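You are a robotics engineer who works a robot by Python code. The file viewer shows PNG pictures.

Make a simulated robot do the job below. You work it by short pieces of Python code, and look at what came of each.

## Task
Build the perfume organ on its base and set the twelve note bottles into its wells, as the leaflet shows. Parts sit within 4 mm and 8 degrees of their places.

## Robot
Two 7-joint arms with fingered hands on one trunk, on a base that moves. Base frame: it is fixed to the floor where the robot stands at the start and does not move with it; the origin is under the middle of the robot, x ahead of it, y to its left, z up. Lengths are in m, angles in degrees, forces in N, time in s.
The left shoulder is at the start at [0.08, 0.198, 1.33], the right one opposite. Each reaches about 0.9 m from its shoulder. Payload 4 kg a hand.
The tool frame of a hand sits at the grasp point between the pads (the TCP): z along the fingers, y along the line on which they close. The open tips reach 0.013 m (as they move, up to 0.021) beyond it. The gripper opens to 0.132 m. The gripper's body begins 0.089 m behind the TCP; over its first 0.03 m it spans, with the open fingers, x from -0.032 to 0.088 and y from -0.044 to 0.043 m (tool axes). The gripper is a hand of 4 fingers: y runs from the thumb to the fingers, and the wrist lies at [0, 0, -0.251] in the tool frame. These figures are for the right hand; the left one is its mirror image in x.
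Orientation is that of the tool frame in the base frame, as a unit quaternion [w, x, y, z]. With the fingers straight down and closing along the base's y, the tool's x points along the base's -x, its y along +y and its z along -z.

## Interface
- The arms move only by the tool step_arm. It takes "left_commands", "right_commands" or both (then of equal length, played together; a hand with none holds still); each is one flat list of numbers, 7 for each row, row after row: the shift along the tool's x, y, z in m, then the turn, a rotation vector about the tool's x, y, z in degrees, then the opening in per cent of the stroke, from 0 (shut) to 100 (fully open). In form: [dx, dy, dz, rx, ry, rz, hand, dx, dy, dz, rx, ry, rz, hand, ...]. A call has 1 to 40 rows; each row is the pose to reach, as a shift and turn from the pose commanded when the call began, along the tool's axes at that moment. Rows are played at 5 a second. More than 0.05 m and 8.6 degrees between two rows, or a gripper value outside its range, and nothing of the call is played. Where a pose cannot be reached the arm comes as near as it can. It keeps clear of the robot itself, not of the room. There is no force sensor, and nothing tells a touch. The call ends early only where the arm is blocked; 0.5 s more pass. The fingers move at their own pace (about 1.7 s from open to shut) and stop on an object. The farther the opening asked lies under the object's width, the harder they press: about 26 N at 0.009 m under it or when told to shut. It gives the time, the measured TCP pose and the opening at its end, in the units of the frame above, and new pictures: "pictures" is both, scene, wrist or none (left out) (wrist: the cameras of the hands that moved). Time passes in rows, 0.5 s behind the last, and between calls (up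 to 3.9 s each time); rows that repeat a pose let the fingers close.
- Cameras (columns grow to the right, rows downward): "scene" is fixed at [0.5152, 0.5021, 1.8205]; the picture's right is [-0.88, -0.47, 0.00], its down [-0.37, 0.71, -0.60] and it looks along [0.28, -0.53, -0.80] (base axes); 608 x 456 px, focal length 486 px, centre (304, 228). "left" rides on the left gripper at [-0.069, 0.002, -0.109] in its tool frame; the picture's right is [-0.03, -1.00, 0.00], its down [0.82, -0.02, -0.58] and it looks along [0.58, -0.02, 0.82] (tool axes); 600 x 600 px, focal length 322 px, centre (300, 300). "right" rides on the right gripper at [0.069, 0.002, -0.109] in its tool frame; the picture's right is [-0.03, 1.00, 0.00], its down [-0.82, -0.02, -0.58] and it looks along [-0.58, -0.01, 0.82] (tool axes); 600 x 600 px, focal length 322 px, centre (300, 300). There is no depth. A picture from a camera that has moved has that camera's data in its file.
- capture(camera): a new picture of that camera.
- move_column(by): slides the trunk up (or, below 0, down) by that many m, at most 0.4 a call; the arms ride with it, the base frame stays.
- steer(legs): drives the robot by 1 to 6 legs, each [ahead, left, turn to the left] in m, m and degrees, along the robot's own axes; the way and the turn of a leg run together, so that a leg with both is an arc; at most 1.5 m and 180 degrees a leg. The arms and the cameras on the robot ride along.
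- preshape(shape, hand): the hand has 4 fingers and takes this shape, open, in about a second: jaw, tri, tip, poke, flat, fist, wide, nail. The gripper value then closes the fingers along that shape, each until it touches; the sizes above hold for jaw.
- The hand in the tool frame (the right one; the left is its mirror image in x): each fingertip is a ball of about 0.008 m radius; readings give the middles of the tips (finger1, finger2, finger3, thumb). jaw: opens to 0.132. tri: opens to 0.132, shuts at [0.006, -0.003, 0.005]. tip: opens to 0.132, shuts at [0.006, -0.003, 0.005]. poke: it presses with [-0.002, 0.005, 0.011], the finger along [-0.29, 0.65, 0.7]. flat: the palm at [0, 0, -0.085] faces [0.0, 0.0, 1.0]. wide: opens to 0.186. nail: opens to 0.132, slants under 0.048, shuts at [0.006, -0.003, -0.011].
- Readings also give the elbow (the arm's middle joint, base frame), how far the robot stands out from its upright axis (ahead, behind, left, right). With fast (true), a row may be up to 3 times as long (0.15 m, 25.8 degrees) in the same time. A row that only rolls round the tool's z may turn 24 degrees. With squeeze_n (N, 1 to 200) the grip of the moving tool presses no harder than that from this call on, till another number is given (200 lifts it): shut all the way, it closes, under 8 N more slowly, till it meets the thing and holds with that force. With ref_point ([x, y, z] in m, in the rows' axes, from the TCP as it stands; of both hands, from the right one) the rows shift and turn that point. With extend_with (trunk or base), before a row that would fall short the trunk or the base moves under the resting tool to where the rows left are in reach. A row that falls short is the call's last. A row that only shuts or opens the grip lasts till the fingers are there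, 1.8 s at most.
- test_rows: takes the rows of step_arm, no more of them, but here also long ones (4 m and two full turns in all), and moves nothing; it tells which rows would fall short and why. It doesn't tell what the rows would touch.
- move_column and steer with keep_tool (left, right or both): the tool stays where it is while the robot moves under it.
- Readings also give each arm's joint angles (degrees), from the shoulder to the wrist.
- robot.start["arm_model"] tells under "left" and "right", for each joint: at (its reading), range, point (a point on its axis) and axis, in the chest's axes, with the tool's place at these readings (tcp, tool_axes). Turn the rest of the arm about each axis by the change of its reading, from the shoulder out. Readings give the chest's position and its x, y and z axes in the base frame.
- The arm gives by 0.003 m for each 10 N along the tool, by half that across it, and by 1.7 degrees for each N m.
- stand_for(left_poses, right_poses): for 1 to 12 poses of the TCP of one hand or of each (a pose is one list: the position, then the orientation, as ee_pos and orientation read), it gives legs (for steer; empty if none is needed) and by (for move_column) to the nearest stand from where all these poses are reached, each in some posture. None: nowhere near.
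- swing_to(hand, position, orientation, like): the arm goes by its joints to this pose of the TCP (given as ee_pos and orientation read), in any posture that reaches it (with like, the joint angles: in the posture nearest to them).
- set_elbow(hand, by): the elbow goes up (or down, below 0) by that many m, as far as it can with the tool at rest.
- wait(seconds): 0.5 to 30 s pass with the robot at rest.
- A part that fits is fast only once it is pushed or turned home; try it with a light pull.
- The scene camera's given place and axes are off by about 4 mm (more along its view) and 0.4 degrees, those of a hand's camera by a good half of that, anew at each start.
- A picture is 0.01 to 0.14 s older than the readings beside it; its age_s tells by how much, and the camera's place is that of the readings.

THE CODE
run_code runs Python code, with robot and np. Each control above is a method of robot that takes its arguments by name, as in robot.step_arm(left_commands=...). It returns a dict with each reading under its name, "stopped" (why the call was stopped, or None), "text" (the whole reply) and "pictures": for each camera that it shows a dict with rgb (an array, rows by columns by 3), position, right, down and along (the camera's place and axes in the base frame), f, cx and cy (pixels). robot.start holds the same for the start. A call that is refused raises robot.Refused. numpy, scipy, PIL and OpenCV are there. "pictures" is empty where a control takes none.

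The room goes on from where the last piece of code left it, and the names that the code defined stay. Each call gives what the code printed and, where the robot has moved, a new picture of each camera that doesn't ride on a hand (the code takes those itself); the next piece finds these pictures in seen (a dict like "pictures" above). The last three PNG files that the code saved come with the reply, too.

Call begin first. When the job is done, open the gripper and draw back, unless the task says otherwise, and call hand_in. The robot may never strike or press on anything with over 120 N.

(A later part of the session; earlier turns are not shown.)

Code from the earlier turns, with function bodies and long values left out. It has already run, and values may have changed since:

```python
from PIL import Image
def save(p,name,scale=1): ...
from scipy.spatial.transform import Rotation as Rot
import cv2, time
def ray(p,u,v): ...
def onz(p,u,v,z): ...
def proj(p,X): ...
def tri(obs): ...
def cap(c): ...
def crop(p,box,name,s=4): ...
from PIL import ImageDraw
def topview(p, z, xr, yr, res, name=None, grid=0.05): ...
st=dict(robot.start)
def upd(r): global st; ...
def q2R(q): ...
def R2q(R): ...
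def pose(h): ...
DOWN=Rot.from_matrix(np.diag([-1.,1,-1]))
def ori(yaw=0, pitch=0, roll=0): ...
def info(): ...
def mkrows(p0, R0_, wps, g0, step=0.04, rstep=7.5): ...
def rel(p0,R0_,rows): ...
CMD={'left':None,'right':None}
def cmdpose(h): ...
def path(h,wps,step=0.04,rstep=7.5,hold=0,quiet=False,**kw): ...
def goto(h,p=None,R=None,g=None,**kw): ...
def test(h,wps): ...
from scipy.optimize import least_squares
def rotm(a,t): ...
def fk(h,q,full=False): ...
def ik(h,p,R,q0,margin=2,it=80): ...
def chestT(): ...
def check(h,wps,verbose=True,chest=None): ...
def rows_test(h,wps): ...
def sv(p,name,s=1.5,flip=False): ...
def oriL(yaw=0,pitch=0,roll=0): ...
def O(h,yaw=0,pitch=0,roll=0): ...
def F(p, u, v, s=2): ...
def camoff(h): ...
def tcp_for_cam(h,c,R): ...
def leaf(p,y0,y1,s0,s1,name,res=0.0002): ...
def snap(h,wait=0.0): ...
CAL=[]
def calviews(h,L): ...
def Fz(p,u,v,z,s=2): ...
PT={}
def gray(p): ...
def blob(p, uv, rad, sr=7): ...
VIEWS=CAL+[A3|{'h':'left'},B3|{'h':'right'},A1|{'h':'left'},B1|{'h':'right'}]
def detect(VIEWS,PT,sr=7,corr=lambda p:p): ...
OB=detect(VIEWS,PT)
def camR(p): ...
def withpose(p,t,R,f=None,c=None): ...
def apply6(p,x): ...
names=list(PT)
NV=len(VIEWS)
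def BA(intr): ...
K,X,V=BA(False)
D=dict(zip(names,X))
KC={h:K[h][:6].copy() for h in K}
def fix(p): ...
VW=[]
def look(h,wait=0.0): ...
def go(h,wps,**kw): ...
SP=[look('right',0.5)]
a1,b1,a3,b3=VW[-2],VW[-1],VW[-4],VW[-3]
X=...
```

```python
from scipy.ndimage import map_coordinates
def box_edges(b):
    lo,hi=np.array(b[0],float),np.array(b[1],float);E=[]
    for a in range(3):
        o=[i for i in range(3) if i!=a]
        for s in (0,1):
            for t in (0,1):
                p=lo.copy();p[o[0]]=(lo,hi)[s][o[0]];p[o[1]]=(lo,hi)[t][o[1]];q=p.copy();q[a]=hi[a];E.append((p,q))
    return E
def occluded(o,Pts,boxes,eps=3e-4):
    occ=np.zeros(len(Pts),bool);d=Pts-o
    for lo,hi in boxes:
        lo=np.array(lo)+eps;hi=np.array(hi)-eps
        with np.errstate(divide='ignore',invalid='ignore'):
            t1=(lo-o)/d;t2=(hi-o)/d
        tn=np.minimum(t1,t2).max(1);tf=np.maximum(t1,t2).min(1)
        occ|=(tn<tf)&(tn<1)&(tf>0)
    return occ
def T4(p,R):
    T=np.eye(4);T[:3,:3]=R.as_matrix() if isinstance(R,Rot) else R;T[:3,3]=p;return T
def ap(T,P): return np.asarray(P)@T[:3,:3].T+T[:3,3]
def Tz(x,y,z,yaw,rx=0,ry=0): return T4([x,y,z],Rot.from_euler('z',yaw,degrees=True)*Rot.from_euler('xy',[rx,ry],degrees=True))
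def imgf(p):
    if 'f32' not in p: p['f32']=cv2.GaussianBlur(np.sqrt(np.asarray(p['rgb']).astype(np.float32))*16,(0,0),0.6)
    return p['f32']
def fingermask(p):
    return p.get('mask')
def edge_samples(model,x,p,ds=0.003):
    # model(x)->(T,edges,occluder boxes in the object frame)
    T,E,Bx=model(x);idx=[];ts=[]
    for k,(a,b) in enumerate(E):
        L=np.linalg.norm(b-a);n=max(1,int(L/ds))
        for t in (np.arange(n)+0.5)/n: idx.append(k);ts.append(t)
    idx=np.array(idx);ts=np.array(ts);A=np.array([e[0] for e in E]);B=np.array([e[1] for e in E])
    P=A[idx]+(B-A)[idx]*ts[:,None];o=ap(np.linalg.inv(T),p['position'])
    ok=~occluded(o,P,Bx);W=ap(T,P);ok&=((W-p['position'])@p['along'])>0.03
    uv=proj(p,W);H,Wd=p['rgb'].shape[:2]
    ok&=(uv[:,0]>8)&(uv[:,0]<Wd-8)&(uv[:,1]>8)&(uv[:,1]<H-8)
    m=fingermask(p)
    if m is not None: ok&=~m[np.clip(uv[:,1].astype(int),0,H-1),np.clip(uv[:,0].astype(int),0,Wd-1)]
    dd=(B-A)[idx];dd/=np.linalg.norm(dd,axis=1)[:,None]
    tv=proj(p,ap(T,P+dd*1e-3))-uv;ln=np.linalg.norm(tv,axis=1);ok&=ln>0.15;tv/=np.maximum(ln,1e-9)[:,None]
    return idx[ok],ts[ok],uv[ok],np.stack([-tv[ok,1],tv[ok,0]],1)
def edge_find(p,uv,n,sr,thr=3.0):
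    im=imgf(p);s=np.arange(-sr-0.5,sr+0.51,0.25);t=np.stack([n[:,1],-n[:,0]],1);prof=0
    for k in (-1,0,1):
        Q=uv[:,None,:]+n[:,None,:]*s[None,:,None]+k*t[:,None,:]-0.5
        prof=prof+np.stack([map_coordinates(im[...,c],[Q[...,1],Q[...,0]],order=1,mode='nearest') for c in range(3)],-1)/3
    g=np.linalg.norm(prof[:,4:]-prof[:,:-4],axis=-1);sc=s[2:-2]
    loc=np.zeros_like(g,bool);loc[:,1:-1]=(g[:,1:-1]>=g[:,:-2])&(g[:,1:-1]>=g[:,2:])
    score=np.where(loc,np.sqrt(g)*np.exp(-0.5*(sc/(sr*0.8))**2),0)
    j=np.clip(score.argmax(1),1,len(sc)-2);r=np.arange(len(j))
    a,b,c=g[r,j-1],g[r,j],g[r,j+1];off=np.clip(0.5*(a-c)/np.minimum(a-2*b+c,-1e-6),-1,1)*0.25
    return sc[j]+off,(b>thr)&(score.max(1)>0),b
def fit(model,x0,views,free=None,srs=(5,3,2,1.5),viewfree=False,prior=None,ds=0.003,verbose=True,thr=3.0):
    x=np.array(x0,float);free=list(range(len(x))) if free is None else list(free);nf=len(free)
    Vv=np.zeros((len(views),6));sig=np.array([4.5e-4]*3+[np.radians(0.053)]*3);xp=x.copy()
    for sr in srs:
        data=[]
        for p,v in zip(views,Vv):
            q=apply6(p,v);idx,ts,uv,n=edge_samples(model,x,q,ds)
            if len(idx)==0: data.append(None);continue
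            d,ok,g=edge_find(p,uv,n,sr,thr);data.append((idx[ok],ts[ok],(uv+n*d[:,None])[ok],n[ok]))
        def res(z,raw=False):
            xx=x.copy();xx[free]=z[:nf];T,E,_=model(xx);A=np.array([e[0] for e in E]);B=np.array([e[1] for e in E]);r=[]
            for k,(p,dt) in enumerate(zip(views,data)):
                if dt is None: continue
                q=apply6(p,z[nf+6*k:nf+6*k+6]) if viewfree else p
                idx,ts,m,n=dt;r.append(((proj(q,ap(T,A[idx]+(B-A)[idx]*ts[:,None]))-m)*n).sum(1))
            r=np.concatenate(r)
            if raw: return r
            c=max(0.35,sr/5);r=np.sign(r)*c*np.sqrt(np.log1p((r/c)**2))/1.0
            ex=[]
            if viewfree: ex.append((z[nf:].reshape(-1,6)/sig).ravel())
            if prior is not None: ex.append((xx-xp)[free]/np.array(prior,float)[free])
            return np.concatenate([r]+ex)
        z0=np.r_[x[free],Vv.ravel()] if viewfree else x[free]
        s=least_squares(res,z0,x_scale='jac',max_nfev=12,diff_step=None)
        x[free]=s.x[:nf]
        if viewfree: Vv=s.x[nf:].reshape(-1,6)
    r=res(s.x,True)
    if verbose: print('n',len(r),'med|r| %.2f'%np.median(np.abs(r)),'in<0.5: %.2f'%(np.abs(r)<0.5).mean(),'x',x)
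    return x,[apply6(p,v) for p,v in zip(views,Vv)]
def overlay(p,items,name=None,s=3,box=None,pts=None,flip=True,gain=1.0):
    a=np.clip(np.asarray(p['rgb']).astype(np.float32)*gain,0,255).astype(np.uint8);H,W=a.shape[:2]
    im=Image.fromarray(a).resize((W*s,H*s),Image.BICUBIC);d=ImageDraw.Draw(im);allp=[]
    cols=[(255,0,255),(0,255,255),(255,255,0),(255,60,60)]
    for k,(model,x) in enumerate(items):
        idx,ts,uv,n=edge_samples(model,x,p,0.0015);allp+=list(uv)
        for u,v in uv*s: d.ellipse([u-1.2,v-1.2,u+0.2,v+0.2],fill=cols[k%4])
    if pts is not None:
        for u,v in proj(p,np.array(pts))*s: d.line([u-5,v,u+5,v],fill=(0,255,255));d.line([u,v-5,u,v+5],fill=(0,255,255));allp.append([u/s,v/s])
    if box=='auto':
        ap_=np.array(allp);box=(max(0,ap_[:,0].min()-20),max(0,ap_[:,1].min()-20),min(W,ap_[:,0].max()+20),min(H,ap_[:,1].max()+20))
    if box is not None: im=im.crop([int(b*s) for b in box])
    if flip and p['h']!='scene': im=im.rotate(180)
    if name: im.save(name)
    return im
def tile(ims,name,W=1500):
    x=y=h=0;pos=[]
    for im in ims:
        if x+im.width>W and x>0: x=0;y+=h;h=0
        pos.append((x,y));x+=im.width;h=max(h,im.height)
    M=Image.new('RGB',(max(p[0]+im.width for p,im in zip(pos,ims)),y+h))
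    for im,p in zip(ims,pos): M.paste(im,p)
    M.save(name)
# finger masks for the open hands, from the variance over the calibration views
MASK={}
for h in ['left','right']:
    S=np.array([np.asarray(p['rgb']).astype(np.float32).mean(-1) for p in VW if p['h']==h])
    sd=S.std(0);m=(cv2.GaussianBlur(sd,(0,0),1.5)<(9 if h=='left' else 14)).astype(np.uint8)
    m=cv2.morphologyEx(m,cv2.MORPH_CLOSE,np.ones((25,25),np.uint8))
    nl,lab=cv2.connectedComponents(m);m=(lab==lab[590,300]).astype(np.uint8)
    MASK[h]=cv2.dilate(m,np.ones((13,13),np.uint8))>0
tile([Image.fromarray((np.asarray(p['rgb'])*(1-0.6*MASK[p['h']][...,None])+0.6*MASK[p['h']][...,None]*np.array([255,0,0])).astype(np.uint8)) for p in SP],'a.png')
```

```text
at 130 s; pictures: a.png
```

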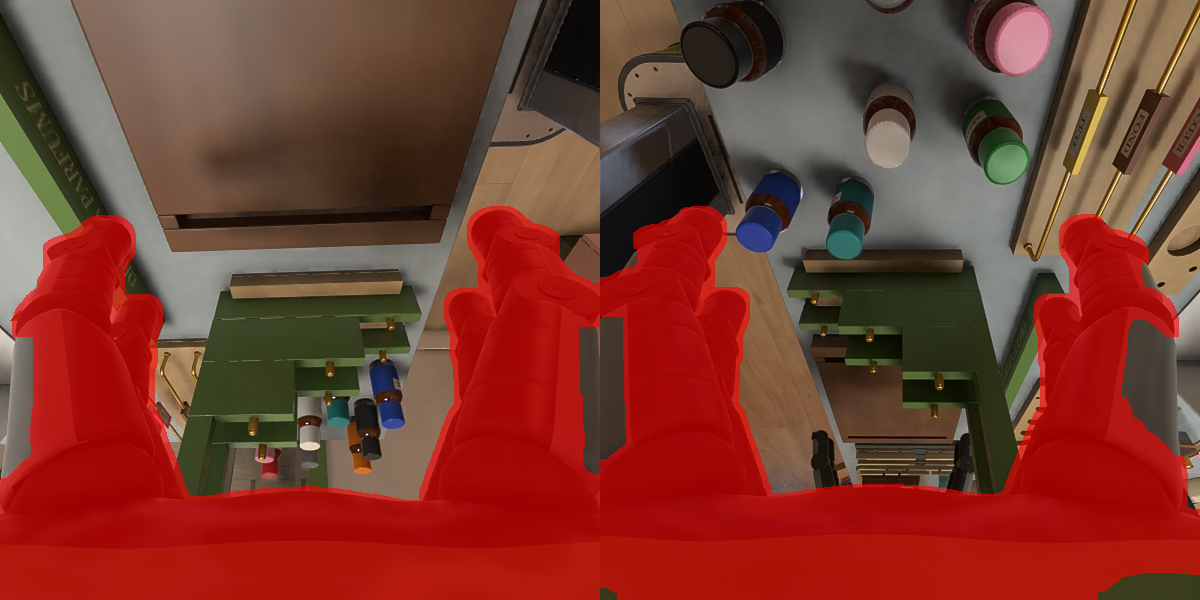

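```python
for h in MASK:
    m=MASK[h].copy(); m[320:,:40]=True;m[320:,-70:]=True;m[500:]=True;MASK[h]=m
for p in VW+SP: p['mask']=MASK[p['h']]
def E2(a,b): return (np.array(a,float),np.array(b,float))
def rect(x0,x1,y0,y1,z): return [E2([x0,y0,z],[x1,y0,z]),E2([x0,y1,z],[x1,y1,z]),E2([x0,y0,z],[x0,y1,z]),E2([x1,y0,z],[x1,y1,z])]
def m_base(x):
    cx,cy,z,yaw,L,W,sl,sw,sp=x
    E=rect(-L/2,L/2,-W/2,W/2,0)
    for s in (-1,1): E+=rect(-sl/2,sl/2,s*sp/2-sw/2,s*sp/2+sw/2,0)
    return Tz(cx,cy,z,yaw),E,[]
bv=[SP[0],b1,a1,b3,VW[10],VW[11],VW[12],VW[0],VW[7],VW[8],VW[9],VW[4]]
xb,bv2=fit(m_base,[0.651,-0.2175,0.879,1.2,0.192,0.278,0.168,0.010,0.23],bv,viewfree=True,srs=(3,2,1.5,1))
tile([overlay(p,[(m_base,xb)],box='auto',s=3) for p in [bv2[0],bv2[5],bv2[1]]],'a.png',1800)
```

```text
n 3438 med|r| 0.16 in<0.5: 0.93 x [ 0.6515 -0.2176  0.8796  1.2429  0.1911  0.2791  0.1673  0.0113  0.2297]
at 130 s; pictures: none, as the robot has not moved
```

```python
print(Image.open('a.png').size)
tile([overlay(p,[(m_base,xb)],box='auto',s=2) for p in [bv2[5],bv2[1]]],'a.png',1500)
def panel_geom(L,t,h1,h2,h3,h4,d1,d2,d3):
    # origin: top of step 1, at the front end, mid thickness
    bx=[([0,-t/2,-h1],[L,t/2,0]),([d1,-t/2,0],[L,t/2,h2]),([d2,-t/2,h2],[L,t/2,h3]),([d3,-t/2,h3],[L,t/2,h4])]
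    pr=[(0,-h1),(0,0),(d1,0),(d1,h2),(d2,h2),(d2,h3),(d3,h3),(d3,h4),(L,h4),(L,-h1)]
    E=[]
    for i,(a,b) in enumerate(pr):
        c,d=pr[(i+1)%len(pr)]
        if i<len(pr)-1:
            for s in(-1,1):E.append(E2([a,s*t/2,b],[c,s*t/2,d]))
        E.append(E2([a,-t/2,b],[a,t/2,b]))
    return E,bx
def m_two(x):
    E,bx=panel_geom(*x[12:]);Eo=[];Bo=[]
    for k in (0,1):
        T=Tz(*x[6*k:6*k+6]);Eo+=[(ap(T,a),ap(T,b)) for a,b in E]
        for lo,hi in bx:
            c=ap(T,(np.array(lo)+hi)/2);hf=(np.array(hi)-lo)/2;hf[1]-=0.001;Bo.append((c-hf,c+hf))
    Bo.append(([0.567,-0.04,0.85],[0.712,0.045,0.873]))
    return np.eye(4),Eo,Bo
pv=[SP[0],SP[1],a1,VW[26],VW[27],a3]
x0=[0.5566,-0.0215,0.8965,1.2,0,0, 0.5555,0.022,0.8965,1.2,0,0, 0.166,0.01,0.035,0.04,0.08,0.158,0.05,0.1,0.15]
xp_,pv2=fit(m_two,x0,pv,viewfree=True,srs=(3,2,1.5,1))
tile([overlay(p,[(m_two,xp_)],box='auto',s=3,gain=1.4) for p in [pv2[0],pv2[1],pv2[3]]],'b.png',1500)
```

```text
(1800, 2324)
n 2300 med|r| 0.19 in<0.5: 0.87 x [ 0.5564 -0.0222  0.8966  1.327  -0.0874  0.0957  0.5554  0.0219  0.8968  1.3277 -0.073   0.0401  0.1655  0.0097  0.0269  0.0405  0.0807  0.1568
  0.0498  0.0998  0.1498]
at 130 s; pictures: a.png, b.png
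```

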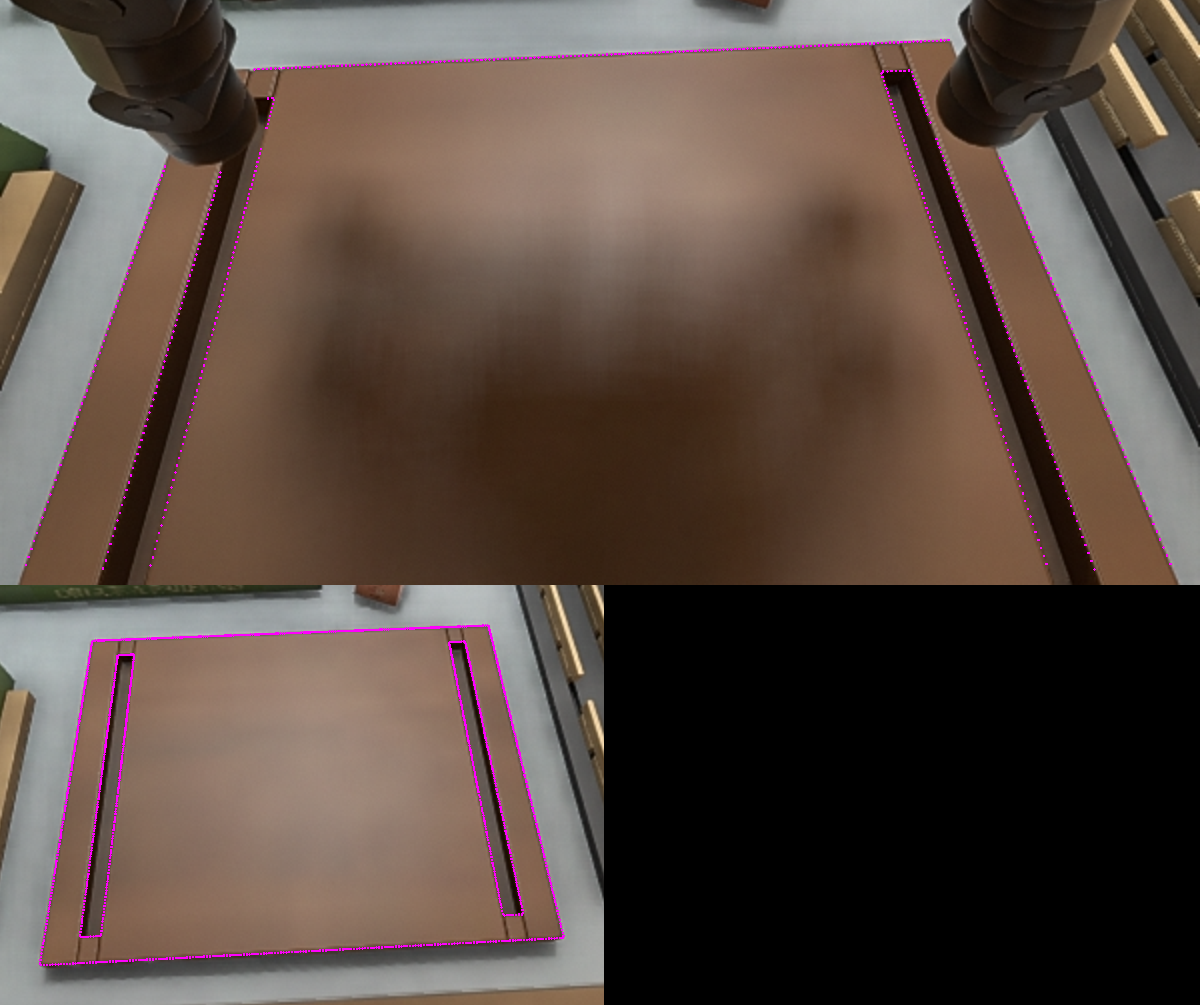

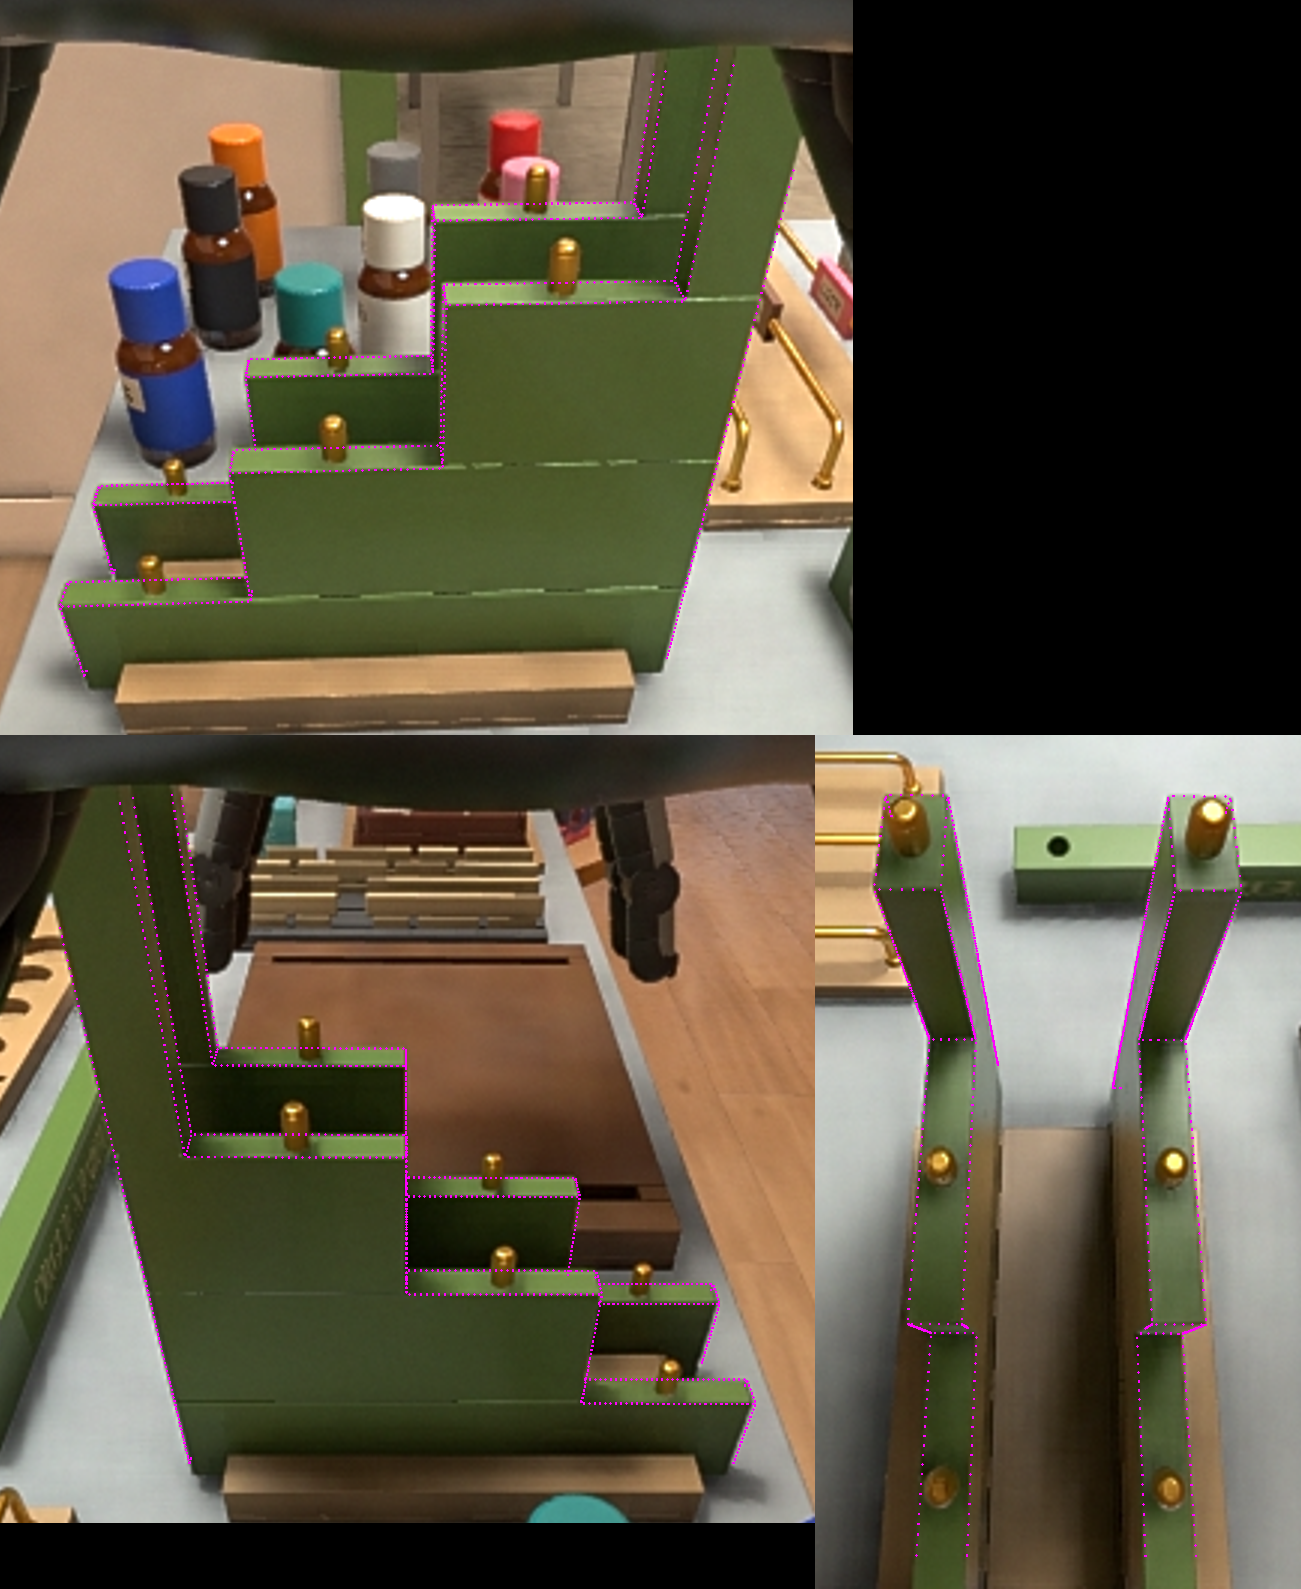

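```python
go('right',[([0.68,-0.25,1.02],O('right',90,0),None),([0.72,-0.28,1.04],O('right',90,0),20)],hold=6)
go('left',[([0.68,0.16,1.07],O('left',-90,10),None),([0.73,0.14,1.12],O('left',-90,25),None),([0.72,0.06,1.14],O('left',-90,40),None)])
P=look('left',0.5);sv(P,'a.png',2,True);info();print(st['right_fingertips'])
```

```text
right at [ 0.7213 -0.2833  1.0405] err mm [ 1.3 -3.3  0.5] deg 0.20 w 0.0258
left at [0.7205 0.0598 1.1371] err mm [ 0.5 -0.2 -2.9] deg 0.30 w 0.1319
left [0.7204 0.0597 1.1372] z [ 0.0023 -0.6396 -0.7687] y [-1.     -0.0031 -0.0004] w 0.1319 q [21.2, -7.8, 94.5, 23.1, 147.5, 165.1, -78.3] elb [0.4373, 0.1091, 1.2619]
right [ 0.7215 -0.2832  1.0404] z [-0.0014  0.0014 -1.    ] y [-1.     -0.0028  0.0014] w 0.0257 q [-7.3, -17.0, 87.5, 39.8, 123.9, 142.9, -48.9] elb [0.4228, -0.3234, 1.2201]
base [0.2214, -0.1398, 0.0] chest [0.2254, -0.1386, 1.4026] t 135.2 [0.583, 0.275, 0.423, 0.275]
[[0.0187, 0.0212, 0.0054], [-0.0174, 0.0204, 0.005], [-0.0177, -0.0212, 0.0052], [0.017, -0.0225, 0.0049]]
at 135 s; pictures: scene, a.png
```

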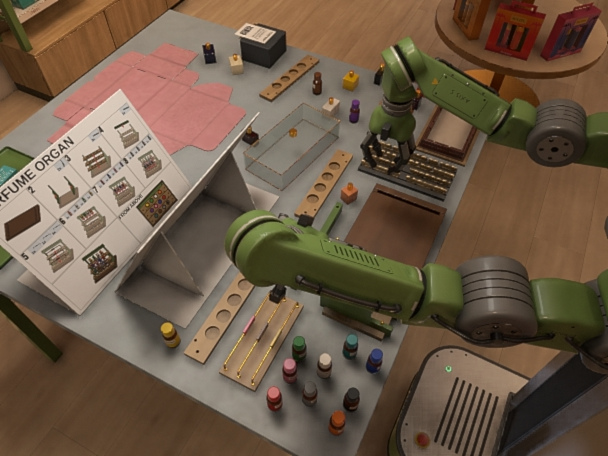

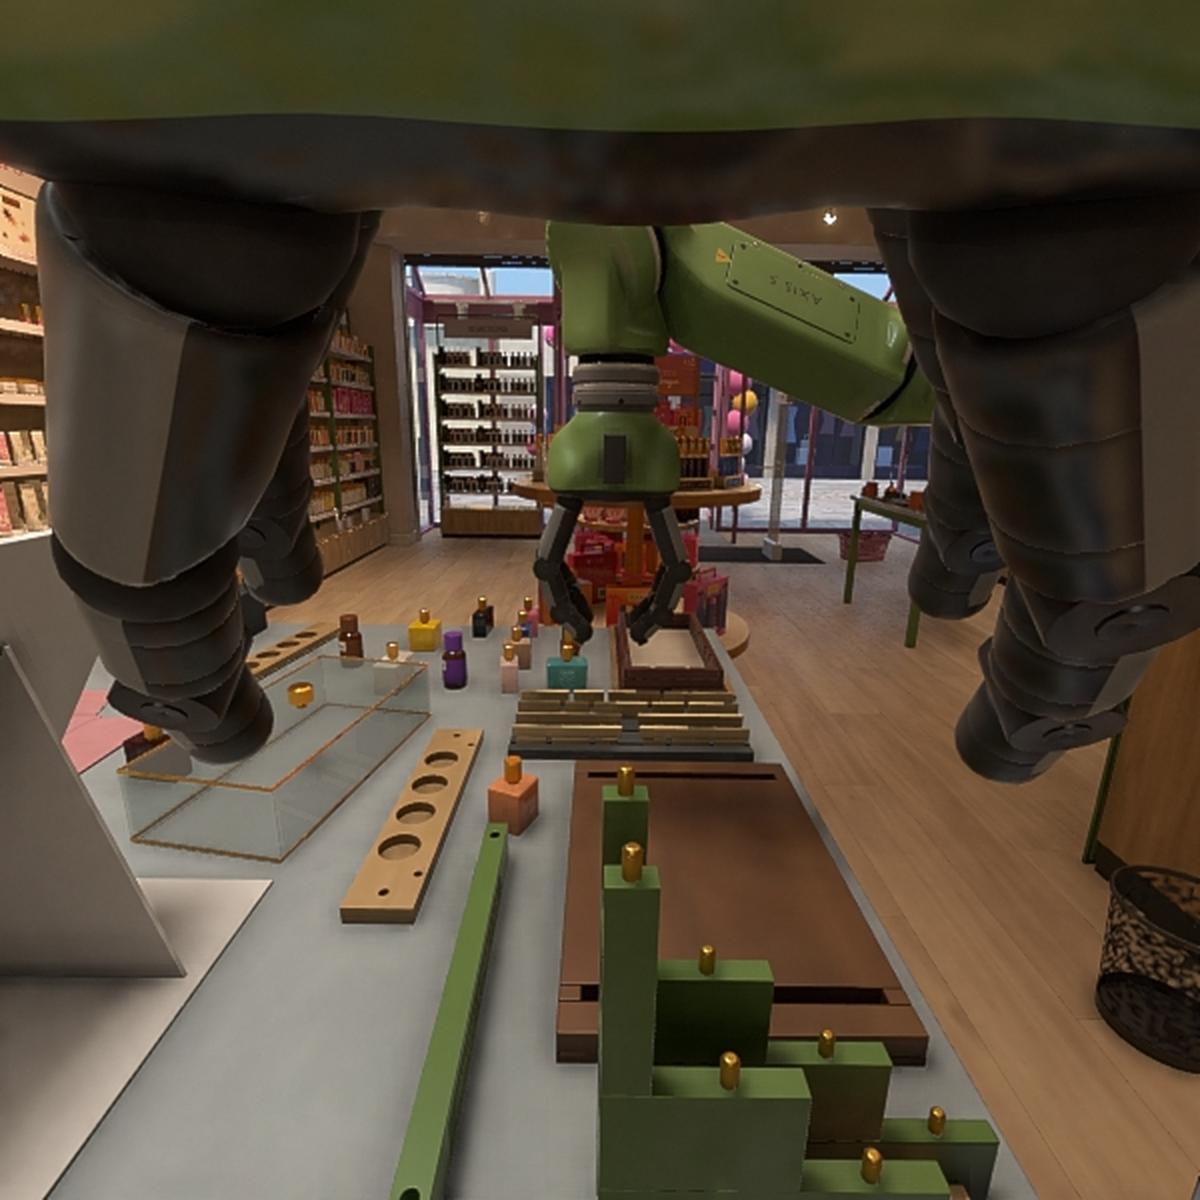

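```python
def planeview(p,o,ex,ey,xr,yr,res,grid=0.01,gain=1.0,lab=2):
    # image right = ex, image up = ey
    xs=np.arange(xr[0],xr[1],res);ys=np.arange(yr[1],yr[0],-res);X,Y=np.meshgrid(xs,ys)
    P=np.array(o)+X[...,None]*np.array(ex)+Y[...,None]*np.array(ey);uv=proj(p,P).astype(np.float32)
    a=cv2.remap(np.asarray(p['rgb']).astype(np.uint8),uv[...,0]-0.5,uv[...,1]-0.5,cv2.INTER_CUBIC)
    im=Image.fromarray(np.clip(a.astype(np.float32)*gain,0,255).astype(np.uint8));d=ImageDraw.Draw(im,'RGBA')
    if grid:
        for k in range(int(np.ceil(xr[0]/grid)),int(np.floor(xr[1]/grid))+1):
            u=(k*grid-xr[0])/res;d.line([(u,0),(u,im.height)],fill=(0,255,255,130 if k==0 else 55))
            if k%lab==0:d.text((u+2,2),'%g'%round(k*grid*1000,1),fill=(255,255,0,255))
        for k in range(int(np.ceil(yr[0]/grid)),int(np.floor(yr[1]/grid))+1):
            v=(yr[1]-k*grid)/res;d.line([(0,v),(im.width,v)],fill=(0,255,255,130 if k==0 else 55))
            if k%lab==0:d.text((2,v),'%g'%round(k*grid*1000,1),fill=(255,255,0,255))
    return im
go('right',[([0.72,-0.17,1.08],O('right',90,0),None)])
ims=[]
for g in [0,15,30,55]:
    path('right',[(None,None,g)],hold=3,quiet=True);P=look('left',0.3);pr,Rr=pose('right')
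    ims.append(planeview(P,pr+Rr.apply([-0.018,0,0]),Rr.apply([0,1,0]),Rr.apply([0,0,-1]),(-0.09,0.09),(-0.03,0.12),0.00025,gain=1.8));print(g,st['right_grip_width'],st['right_fingertips'])
tile(ims,'a.png')
```

```text
right at [ 0.7189 -0.1684  1.0791] err mm [-1.1  1.6 -0.9] deg 0.27 w 0.0257
Traceback (most recent call last):
  File "code28", line 19, in <module>
    path('right',[(None,None,g)],hold=3,quiet=True);P=look('left',0.3);pr,Rr=pose('right')
                                                      ~~~~^^^^^^^^^^^^
  File "code22", line 10, in look
    def look(h,wait=0.0): return fix(snap(h,wait))
                                     ~~~~^^^^^^^^
  File "code18", line 4, in snap
    if wait: upd(robot.wait(seconds=wait))
                 ~~~~~~~~~~^^^^^^^^^^^^^^
Refused: 0.3 is not a number from 0.5 to 30
at 139 s; pictures: scene
```

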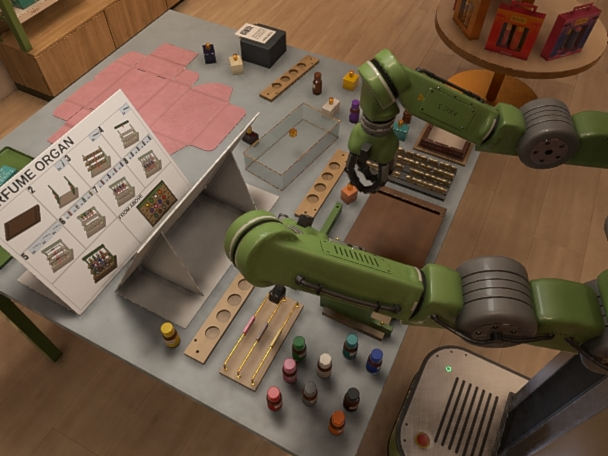

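```python
ims=[]
for g in [0,15,30,55]:
    path('right',[(None,None,g)],hold=3,quiet=True);P=look('left',0.5);pr,Rr=pose('right')
    ims.append(planeview(P,pr+Rr.apply([-0.018,0,0]),Rr.apply([0,1,0]),Rr.apply([0,0,-1]),(-0.09,0.09),(-0.03,0.12),0.00025,gain=1.8));print(g,st['right_grip_width'],st['right_fingertips'])
tile(ims,'a.png')
```

```text
0 0.0004 [[0.0178, 0.0054, 0.005], [-0.0182, 0.0041, 0.0051], [-0.0183, -0.0052, 0.0051], [0.019, -0.0051, 0.0046]]
15 0.0197 [[0.0178, 0.0177, 0.0053], [-0.0174, 0.0179, 0.0052], [-0.0173, -0.0173, 0.0054], [0.0187, -0.0177, 0.0055]]
30 0.0393 [[0.018, 0.0283, 0.0053], [-0.0184, 0.0283, 0.0046], [-0.0183, -0.0265, 0.0049], [0.0181, -0.0284, 0.0052]]
55 0.0726 [[0.0182, 0.0441, 0.0051], [-0.0184, 0.044, 0.0055], [-0.0186, -0.044, 0.0054], [0.0176, -0.0437, 0.0056]]
at 146 s; pictures: scene, a.png
```

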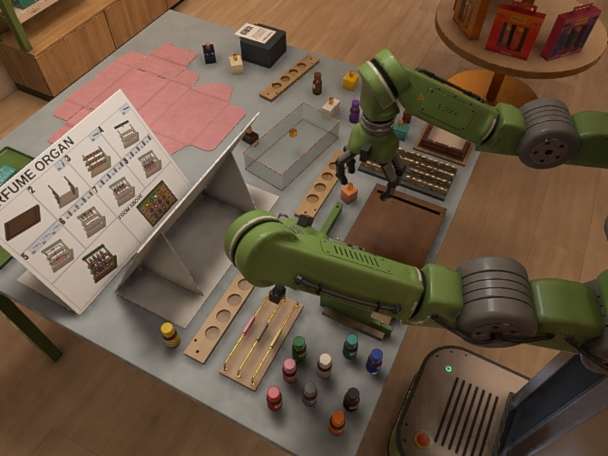

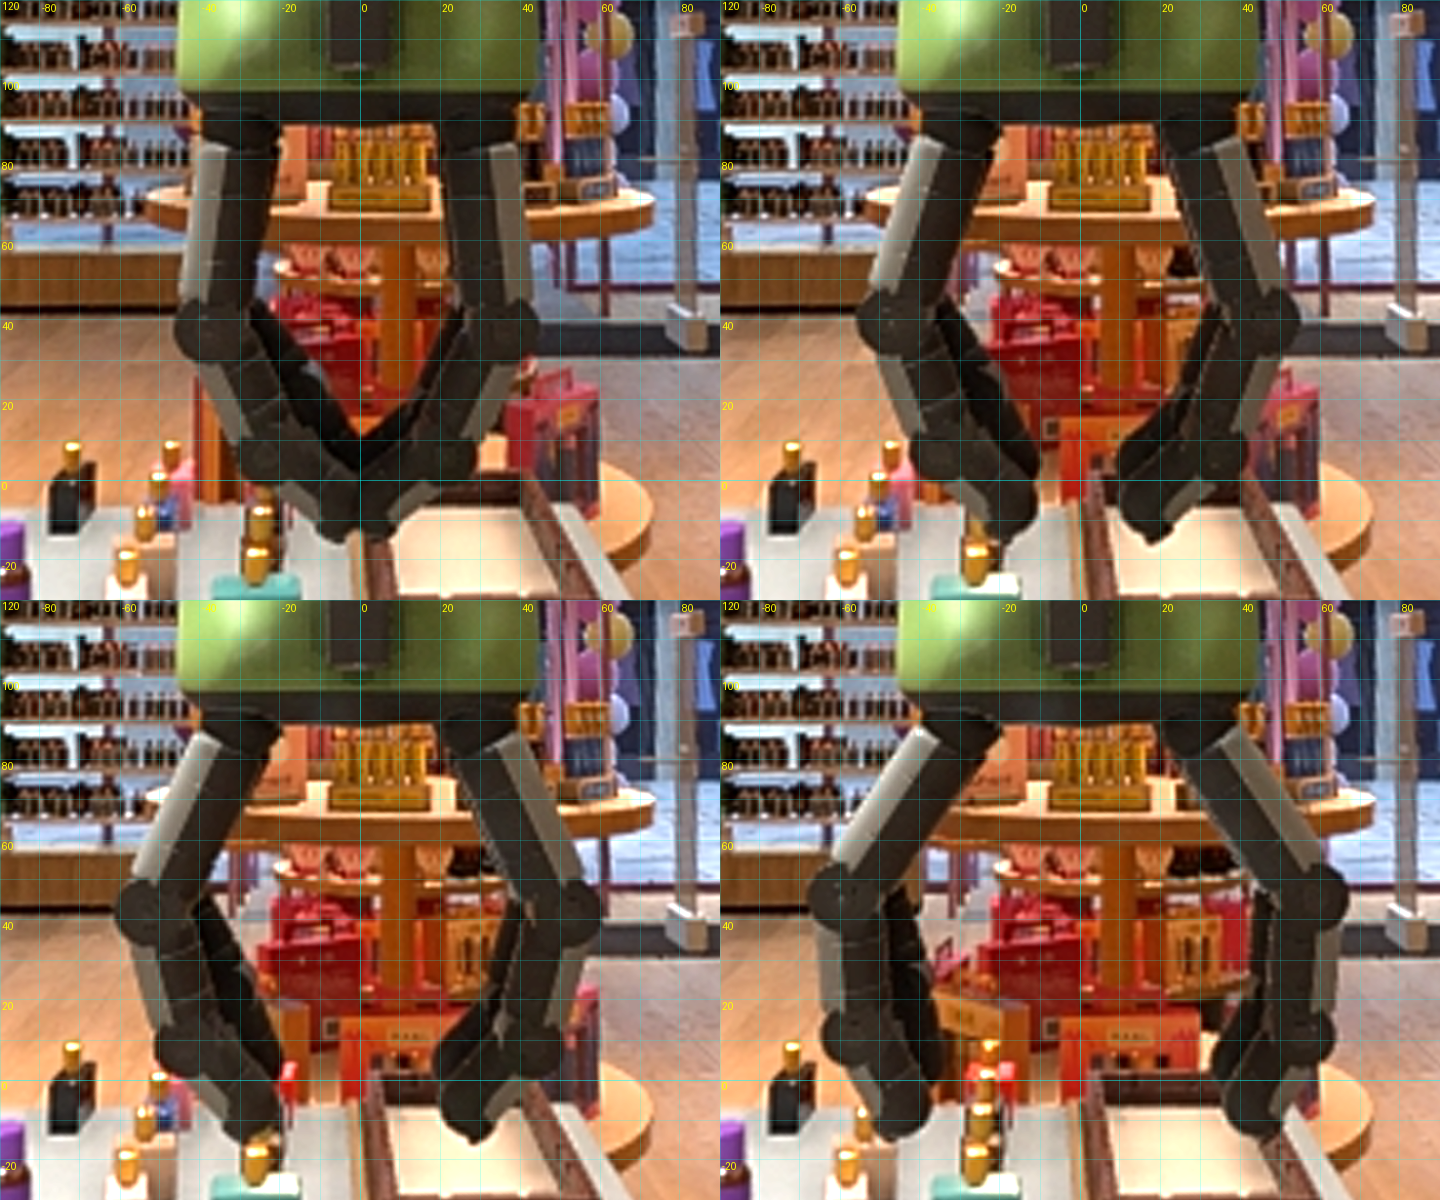

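```python
CT={}
for h in ['left','right']:
    ps=[p for p in CAL if p['h']==h]
    t=np.mean([p['tcp'][1].inv().apply(p['position']-p['tcp'][0]) for p in ps],0)
    Rm=Rot.from_matrix([p['tcp'][1].inv().as_matrix()@camR(p) for p in ps]).mean()
    t=np.clip(t,camoff(h)-0.0005,camoff(h)+0.0005)
    CT[h]=T4(t,Rm)@T4(KC[h][:3],Rot.from_rotvec(KC[h][3:6]));print(h,t,CT[h][:3,3])
def camT(p): return T4(p['position'],camR(p))
def toolT(p): return camT(p)@np.linalg.inv(CT[p['h']])
def PR(T): return T[:3,3].copy(),Rot.from_matrix(T[:3,:3])
def avgT(Ts): return T4(np.mean([T[:3,3] for T in Ts],0),Rot.from_matrix([T[:3,:3] for T in Ts]).mean())
def dT(Ta,Tb):
    return np.round((Ta[:3,3]-Tb[:3,3])*1000,2),np.round(np.degrees(Rot.from_matrix(Ta[:3,:3]@Tb[:3,:3].T).as_rotvec()),2)
def static(items):
    E=[];B=[]
    for model,x in items:
        T,e,bx=model(x);E+=[(ap(T,a),ap(T,b)) for a,b in e]
        for lo,hi in bx:
            c=ap(T,(np.array(lo)+hi)/2);hf=np.abs(np.array(hi)-lo)/2
            if abs(T[0,1])>0.7: hf=hf[[1,0,2]]
            B.append((c-np.maximum(hf-0.0012,1e-4),c+np.maximum(hf-0.0012,1e-4)))
    return lambda x:(np.eye(4),E,B)
def refine(p,items,srs=(3,2,1.2),verbose=True):
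    _,q=fit(static(items),[0.],[p],free=[],viewfree=True,srs=srs,verbose=verbose)
    if verbose: print('  cam shift',*dT(camT(q[0]),camT(p)))
    return q[0]
PD=[0.166,0.0098,0.034,0.0403,0.0805,0.157,0.0498,0.0998,0.1498]
def m_panel(x):
    E,bx=panel_geom(*PD);return Tz(*x[:6]),E,bx
def goT(h,T,start=None,**kw):
    if start is not None: CMD[h]=PR(start)
    p,R=PR(T)
    try: return go(h,[(p,R,kw.pop('g',None))],**kw)
    finally: CMD[h]=None
go('left',[([0.72,0.2,1.14],O('left',-90,25),None),([0.66,0.22,1.08],O('left',-90,15),None)])
go('right',[([0.68,-0.18,1.06],O('right',0,0),13)])
TP1=Tz(*xp_[0:4]);TP2=Tz(*xp_[6:10])
G1=TP1@T4([0.0715,-0.0012,0.0403-0.003],DOWN)
def up(T,dz,dx=0,dy=0):
    T=T.copy();T[:3,3]+=[dx,dy,dz];return T
go('right',[([0.62,-0.1,1.04],None,None)])
goT('right',up(G1,0.085))
P=look('right',0.5);Q=look('left');sv(P,'a.png',1.5,True);sv(Q,'b.png',1.5,True);info()
```

```text
left [-0.0688  0.0015 -0.1089] [-0.069  -0.0018 -0.1098]
right [ 0.0695  0.0018 -0.1095] [ 0.0694  0.0021 -0.1098]
row 0 of 8 fails [0.7206 0.0882 1.1378] e 0.005 [ 23.  -5.  95.  19. 145. 164. -81.]
Traceback (most recent call last):
  File "code30", line 36, in <module>
    go('left',[([0.72,0.2,1.14],O('left',-90,25),None),([0.66,0.22,1.08],O('left',-90,15),None)])
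    ~~^^^^^^^^^^^^^^^^^^^^^^^^^^^^^^^^^^^^^^^^^^^^^^^^^^^^^^^^^^^^^^^^^^^^^^^^^^^^^^^^^^^^^^^^^^^
  File "code22", line 13, in go
    check(h,wps); raise RuntimeError('out of reach')
                  ^^^^^^^^^^^^^^^^^^^^^^^^^^^^^^^^^^
RuntimeError: out of reach
at 146 s; pictures: none, as the robot has not moved
```

```python
go('left',[([0.75,0.08,1.135],O('left',-80,25),None),([0.75,0.2,1.11],O('left',-80,15),None),([0.68,0.22,1.06],O('left',-90,12),None)])
go('right',[([0.68,-0.18,1.06],O('right',0,0),13)])
TP1=Tz(*xp_[0:4]);TP2=Tz(*xp_[6:10])
G1=TP1@T4([0.0715,-0.0012,0.0403-0.003],DOWN)
def up(T,dz,dx=0,dy=0):
    T=T.copy();T[:3,3]+=[dx,dy,dz];return T
go('right',[([0.63,-0.1,1.03],None,None)])
goT('right',up(G1,0.075))
P=look('right',0.5);Q=look('left');sv(P,'a.png',1.5,True);sv(Q,'b.png',1.5,True);info()
```

```text
left at [0.6797 0.219  1.0617] err mm [-0.3 -1.   1.7] deg 0.17 w 0.1319
right at [ 0.6801 -0.1799  1.0614] err mm [0.1 0.1 1.4] deg 0.28 w 0.0173
right at [ 0.6316 -0.101   1.0291] err mm [ 1.6 -1.  -0.9] deg 0.41 w 0.0174
right at [ 0.6249 -0.0191  1.0126] err mm [-3.   2.6  3.7] deg 0.38 w 0.0174
left [0.6816 0.2197 1.0617] z [ 0.0016 -0.2067 -0.9784] y [-1.     -0.0016 -0.0013] w 0.1319 q [29.2, -13.8, 92.1, 30.1, 129.2, 150.3, -87.3] elb [0.4133, 0.1223, 1.2477]
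right [ 0.6248 -0.019   1.0118] z [-0.0021  0.006  -1.    ] y [-0.026   0.9996  0.006 ] w 0.0174 q [-44.1, -2.5, 60.7, 53.4, 122.4, 145.3, 74.8] elb [0.4105, -0.23, 1.1833]
base [0.2214, -0.1398, 0.0] chest [0.2245, -0.1392, 1.4103] t 155.0 [0.543, 0.275, 0.478, 0.292]
at 155 s; pictures: scene, a.png, b.png
```

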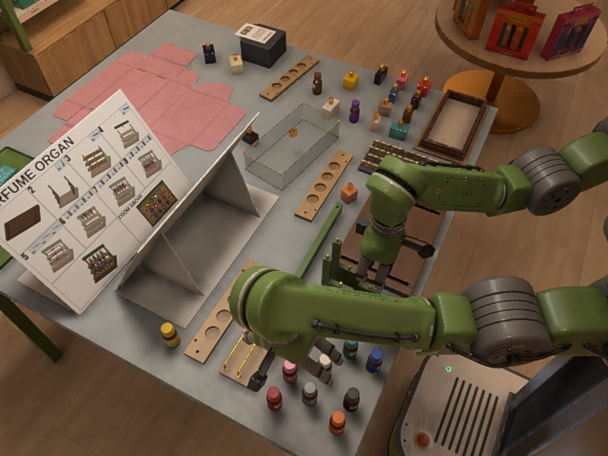

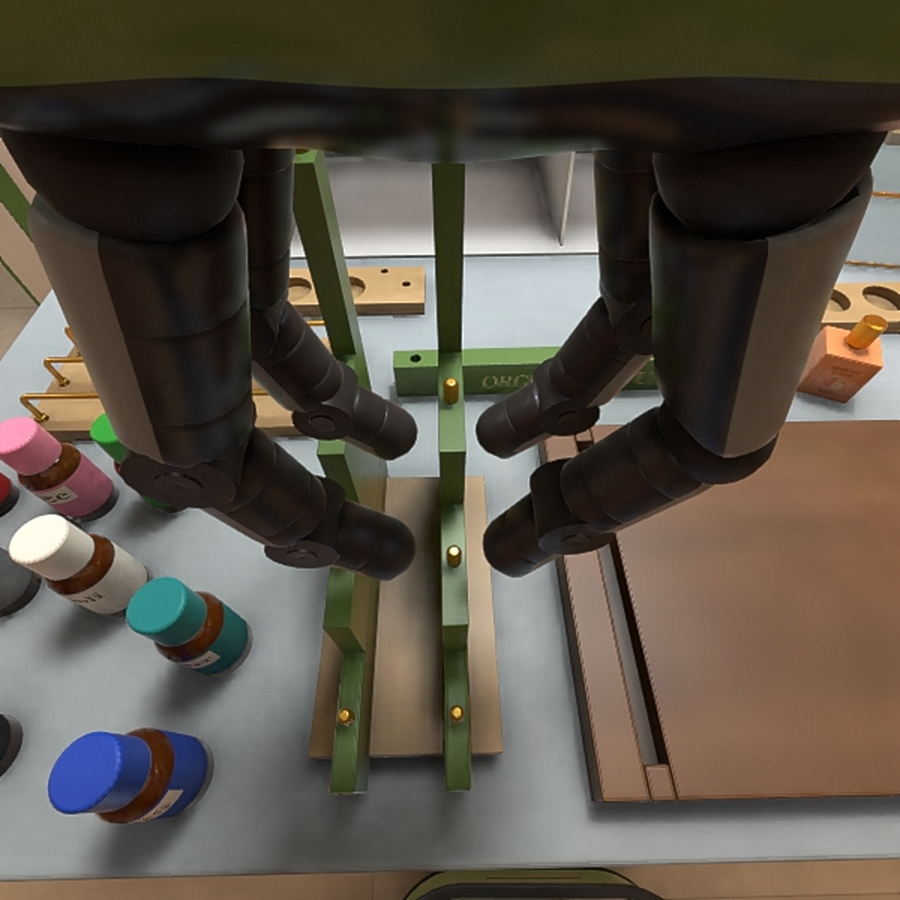

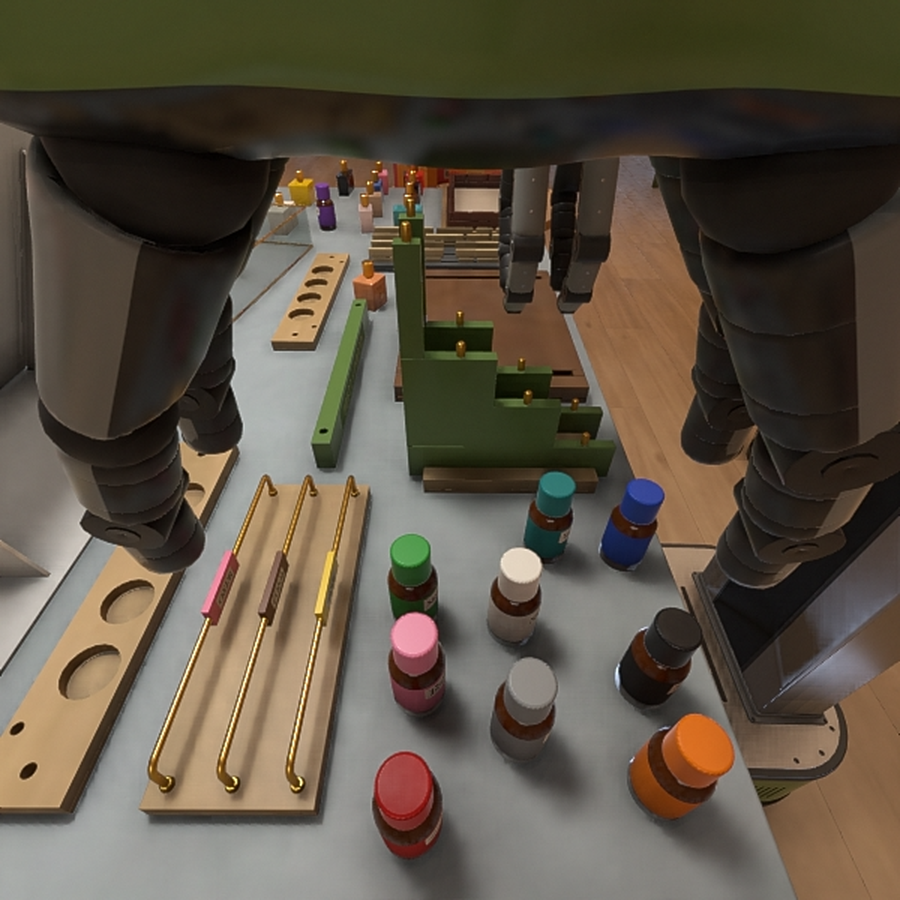

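```python
_t=[5,18,28,44,74];_mid=np.array([[37,38],[46,40],[52,42],[59,45],[68,54]]);_dis=np.array([[21,5],[33,7],[42,9],[55,11],[76,14]])
def finger_spheres(tips):
    S=[]
    for tp in tips:
        x,y,z=np.array(tp)*1000;s=np.sign(y);a=abs(y)
        mid=[np.interp(a,_t,_mid[:,k]) for k in (0,1)];dis=[np.interp(a,_t,_dis[:,k]) for k in (0,1)]
        ch=[(30,88,11),(mid[0],mid[1],10.5),(dis[0],dis[1],9.5),(a,-z,8)]
        for (y0,h0,r0),(y1,h1,r1) in zip(ch[:-1],ch[1:]):
            for t in np.linspace(0,1,12): S.append([x,s*(y0+(y1-y0)*t),-(h0+(h1-h0)*t),r0+(r1-r0)*t])
    return np.array(S)/1000
def sphere_mask(p,W,r,m=None):
    m=np.zeros(p['rgb'].shape[:2],np.uint8) if m is None else m
    dirs=np.random.RandomState(0).normal(size=(60,3));dirs/=np.linalg.norm(dirs,axis=1)[:,None]
    for c,rr in zip(W,r):
        Pp=c+dirs*rr
        if ((Pp-p['position'])@p['along']).min()<0.005: continue
        cv2.fillConvexPoly(m,cv2.convexHull(np.clip(proj(p,Pp),-3000,3000).astype(np.int32)),1)
    return m
def look(h,wait=0.0):
    p=fix(snap(h,wait));m=None
    for k in ['left','right']:
        S=finger_spheres(st[k+'_fingertips']);T=toolT(p) if k==h else T4(*pose(k))
        if k!=h:
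            ex=np.array([[0,y,z,0.036] for y in(-0.02,0.02) for z in(-0.115,-0.14)]+[[0,0,z,0.045] for z in(-0.17,-0.2,-0.25)]+[list(camoff(k))+[0.025]]);S=np.vstack([S,ex])
        m=sphere_mask(p,ap(T,S[:,:3]),S[:,3]+(0.0015 if k==h else 0.004),m)
    if h!='scene': m[485:]=1
    p['mask']=m>0;p['tips']=st.get(h+'_fingertips');return p
MP=[(m_two,xp_),(m_base,xb)]
P=look('right');Pr=refine(P,MP);overlay(Pr,MP,'a.png',s=2)
Tn=toolT(Pr);print('vs reading',dT(Tn,T4(*pose('right'))),'vs aim',dT(Tn,up(G1,0.075)))
def nudge(h,d=(0,0,0),rv=(0,0,0),about=None,hold=0,**kw):
    p,R=pose(h);dR=Rot.from_rotvec(np.radians(rv));c=p if about is None else np.array(about)
    return path(h,[(c+dR.apply(p-c)+np.array(d),dR*R,kw.pop('g',None))],quiet=True,hold=hold,**kw)
for d in [(2,0,0),(1,-1,0),(0,-1,0),(0,-1,-2),(-1,1,0),(0.5,0,0),(0,0.5,0),(0,0,-5),(0,0,5)]:
    nudge('right',np.array(d)/1000);Pr=refine(look('right',0.5),MP,verbose=False);T2=toolT(Pr);print(d,dT(T2,Tn));Tn=T2
print('vs aim',dT(Tn,up(G1,0.075)))
```

```text
n 601 med|r| 0.29 in<0.5: 0.79 x [0.]
  cam shift [-0.65 -1.51 -0.01] [-0.12 -0.   -0.01]
vs reading (array([ 1.55, -0.2 , -1.8 ]), array([-0.04,  0.05,  0.06])) vs aim (array([-1.53,  2.51,  1.06]), array([0.3 , 0.17, 0.22]))
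(2, 0, 0) (array([ 1.87, -0.38,  0.44]), array([-0.01,  0.04,  0.06]))
(1, -1, 0) (array([ 0.52, -1.16, -0.35]), array([ 0.01, -0.05, -0.01]))
(0, -1, 0) (array([ 0.63, -0.95, -0.29]), array([0.03, 0.06, 0.  ]))
(0, -1, -2) (array([-0.13, -0.61, -1.49]), array([-0.02,  0.05,  0.02]))
(-1, 1, 0) (array([-0.76,  0.19,  0.48]), array([-0.01, -0.05, -0.08]))
(0.5, 0, 0) (array([0.03, 0.03, 0.11]), array([ 0.01, -0.  , -0.01]))
(0, 0.5, 0) (array([ 0.37,  0.81, -0.82]), array([0.05, 0.04, 0.04]))
(0, 0, -5) (array([ 0.17, -0.14, -5.26]), array([-0.  ,  0.02,  0.07]))
(0, 0, 5) (array([-0.31, -0.25,  5.29]), array([-0.08, -0.11, -0.02]))
vs aim (array([ 0.86,  0.04, -0.83]), array([0.27, 0.16, 0.3 ]))
at 164 s; pictures: scene, a.png
```

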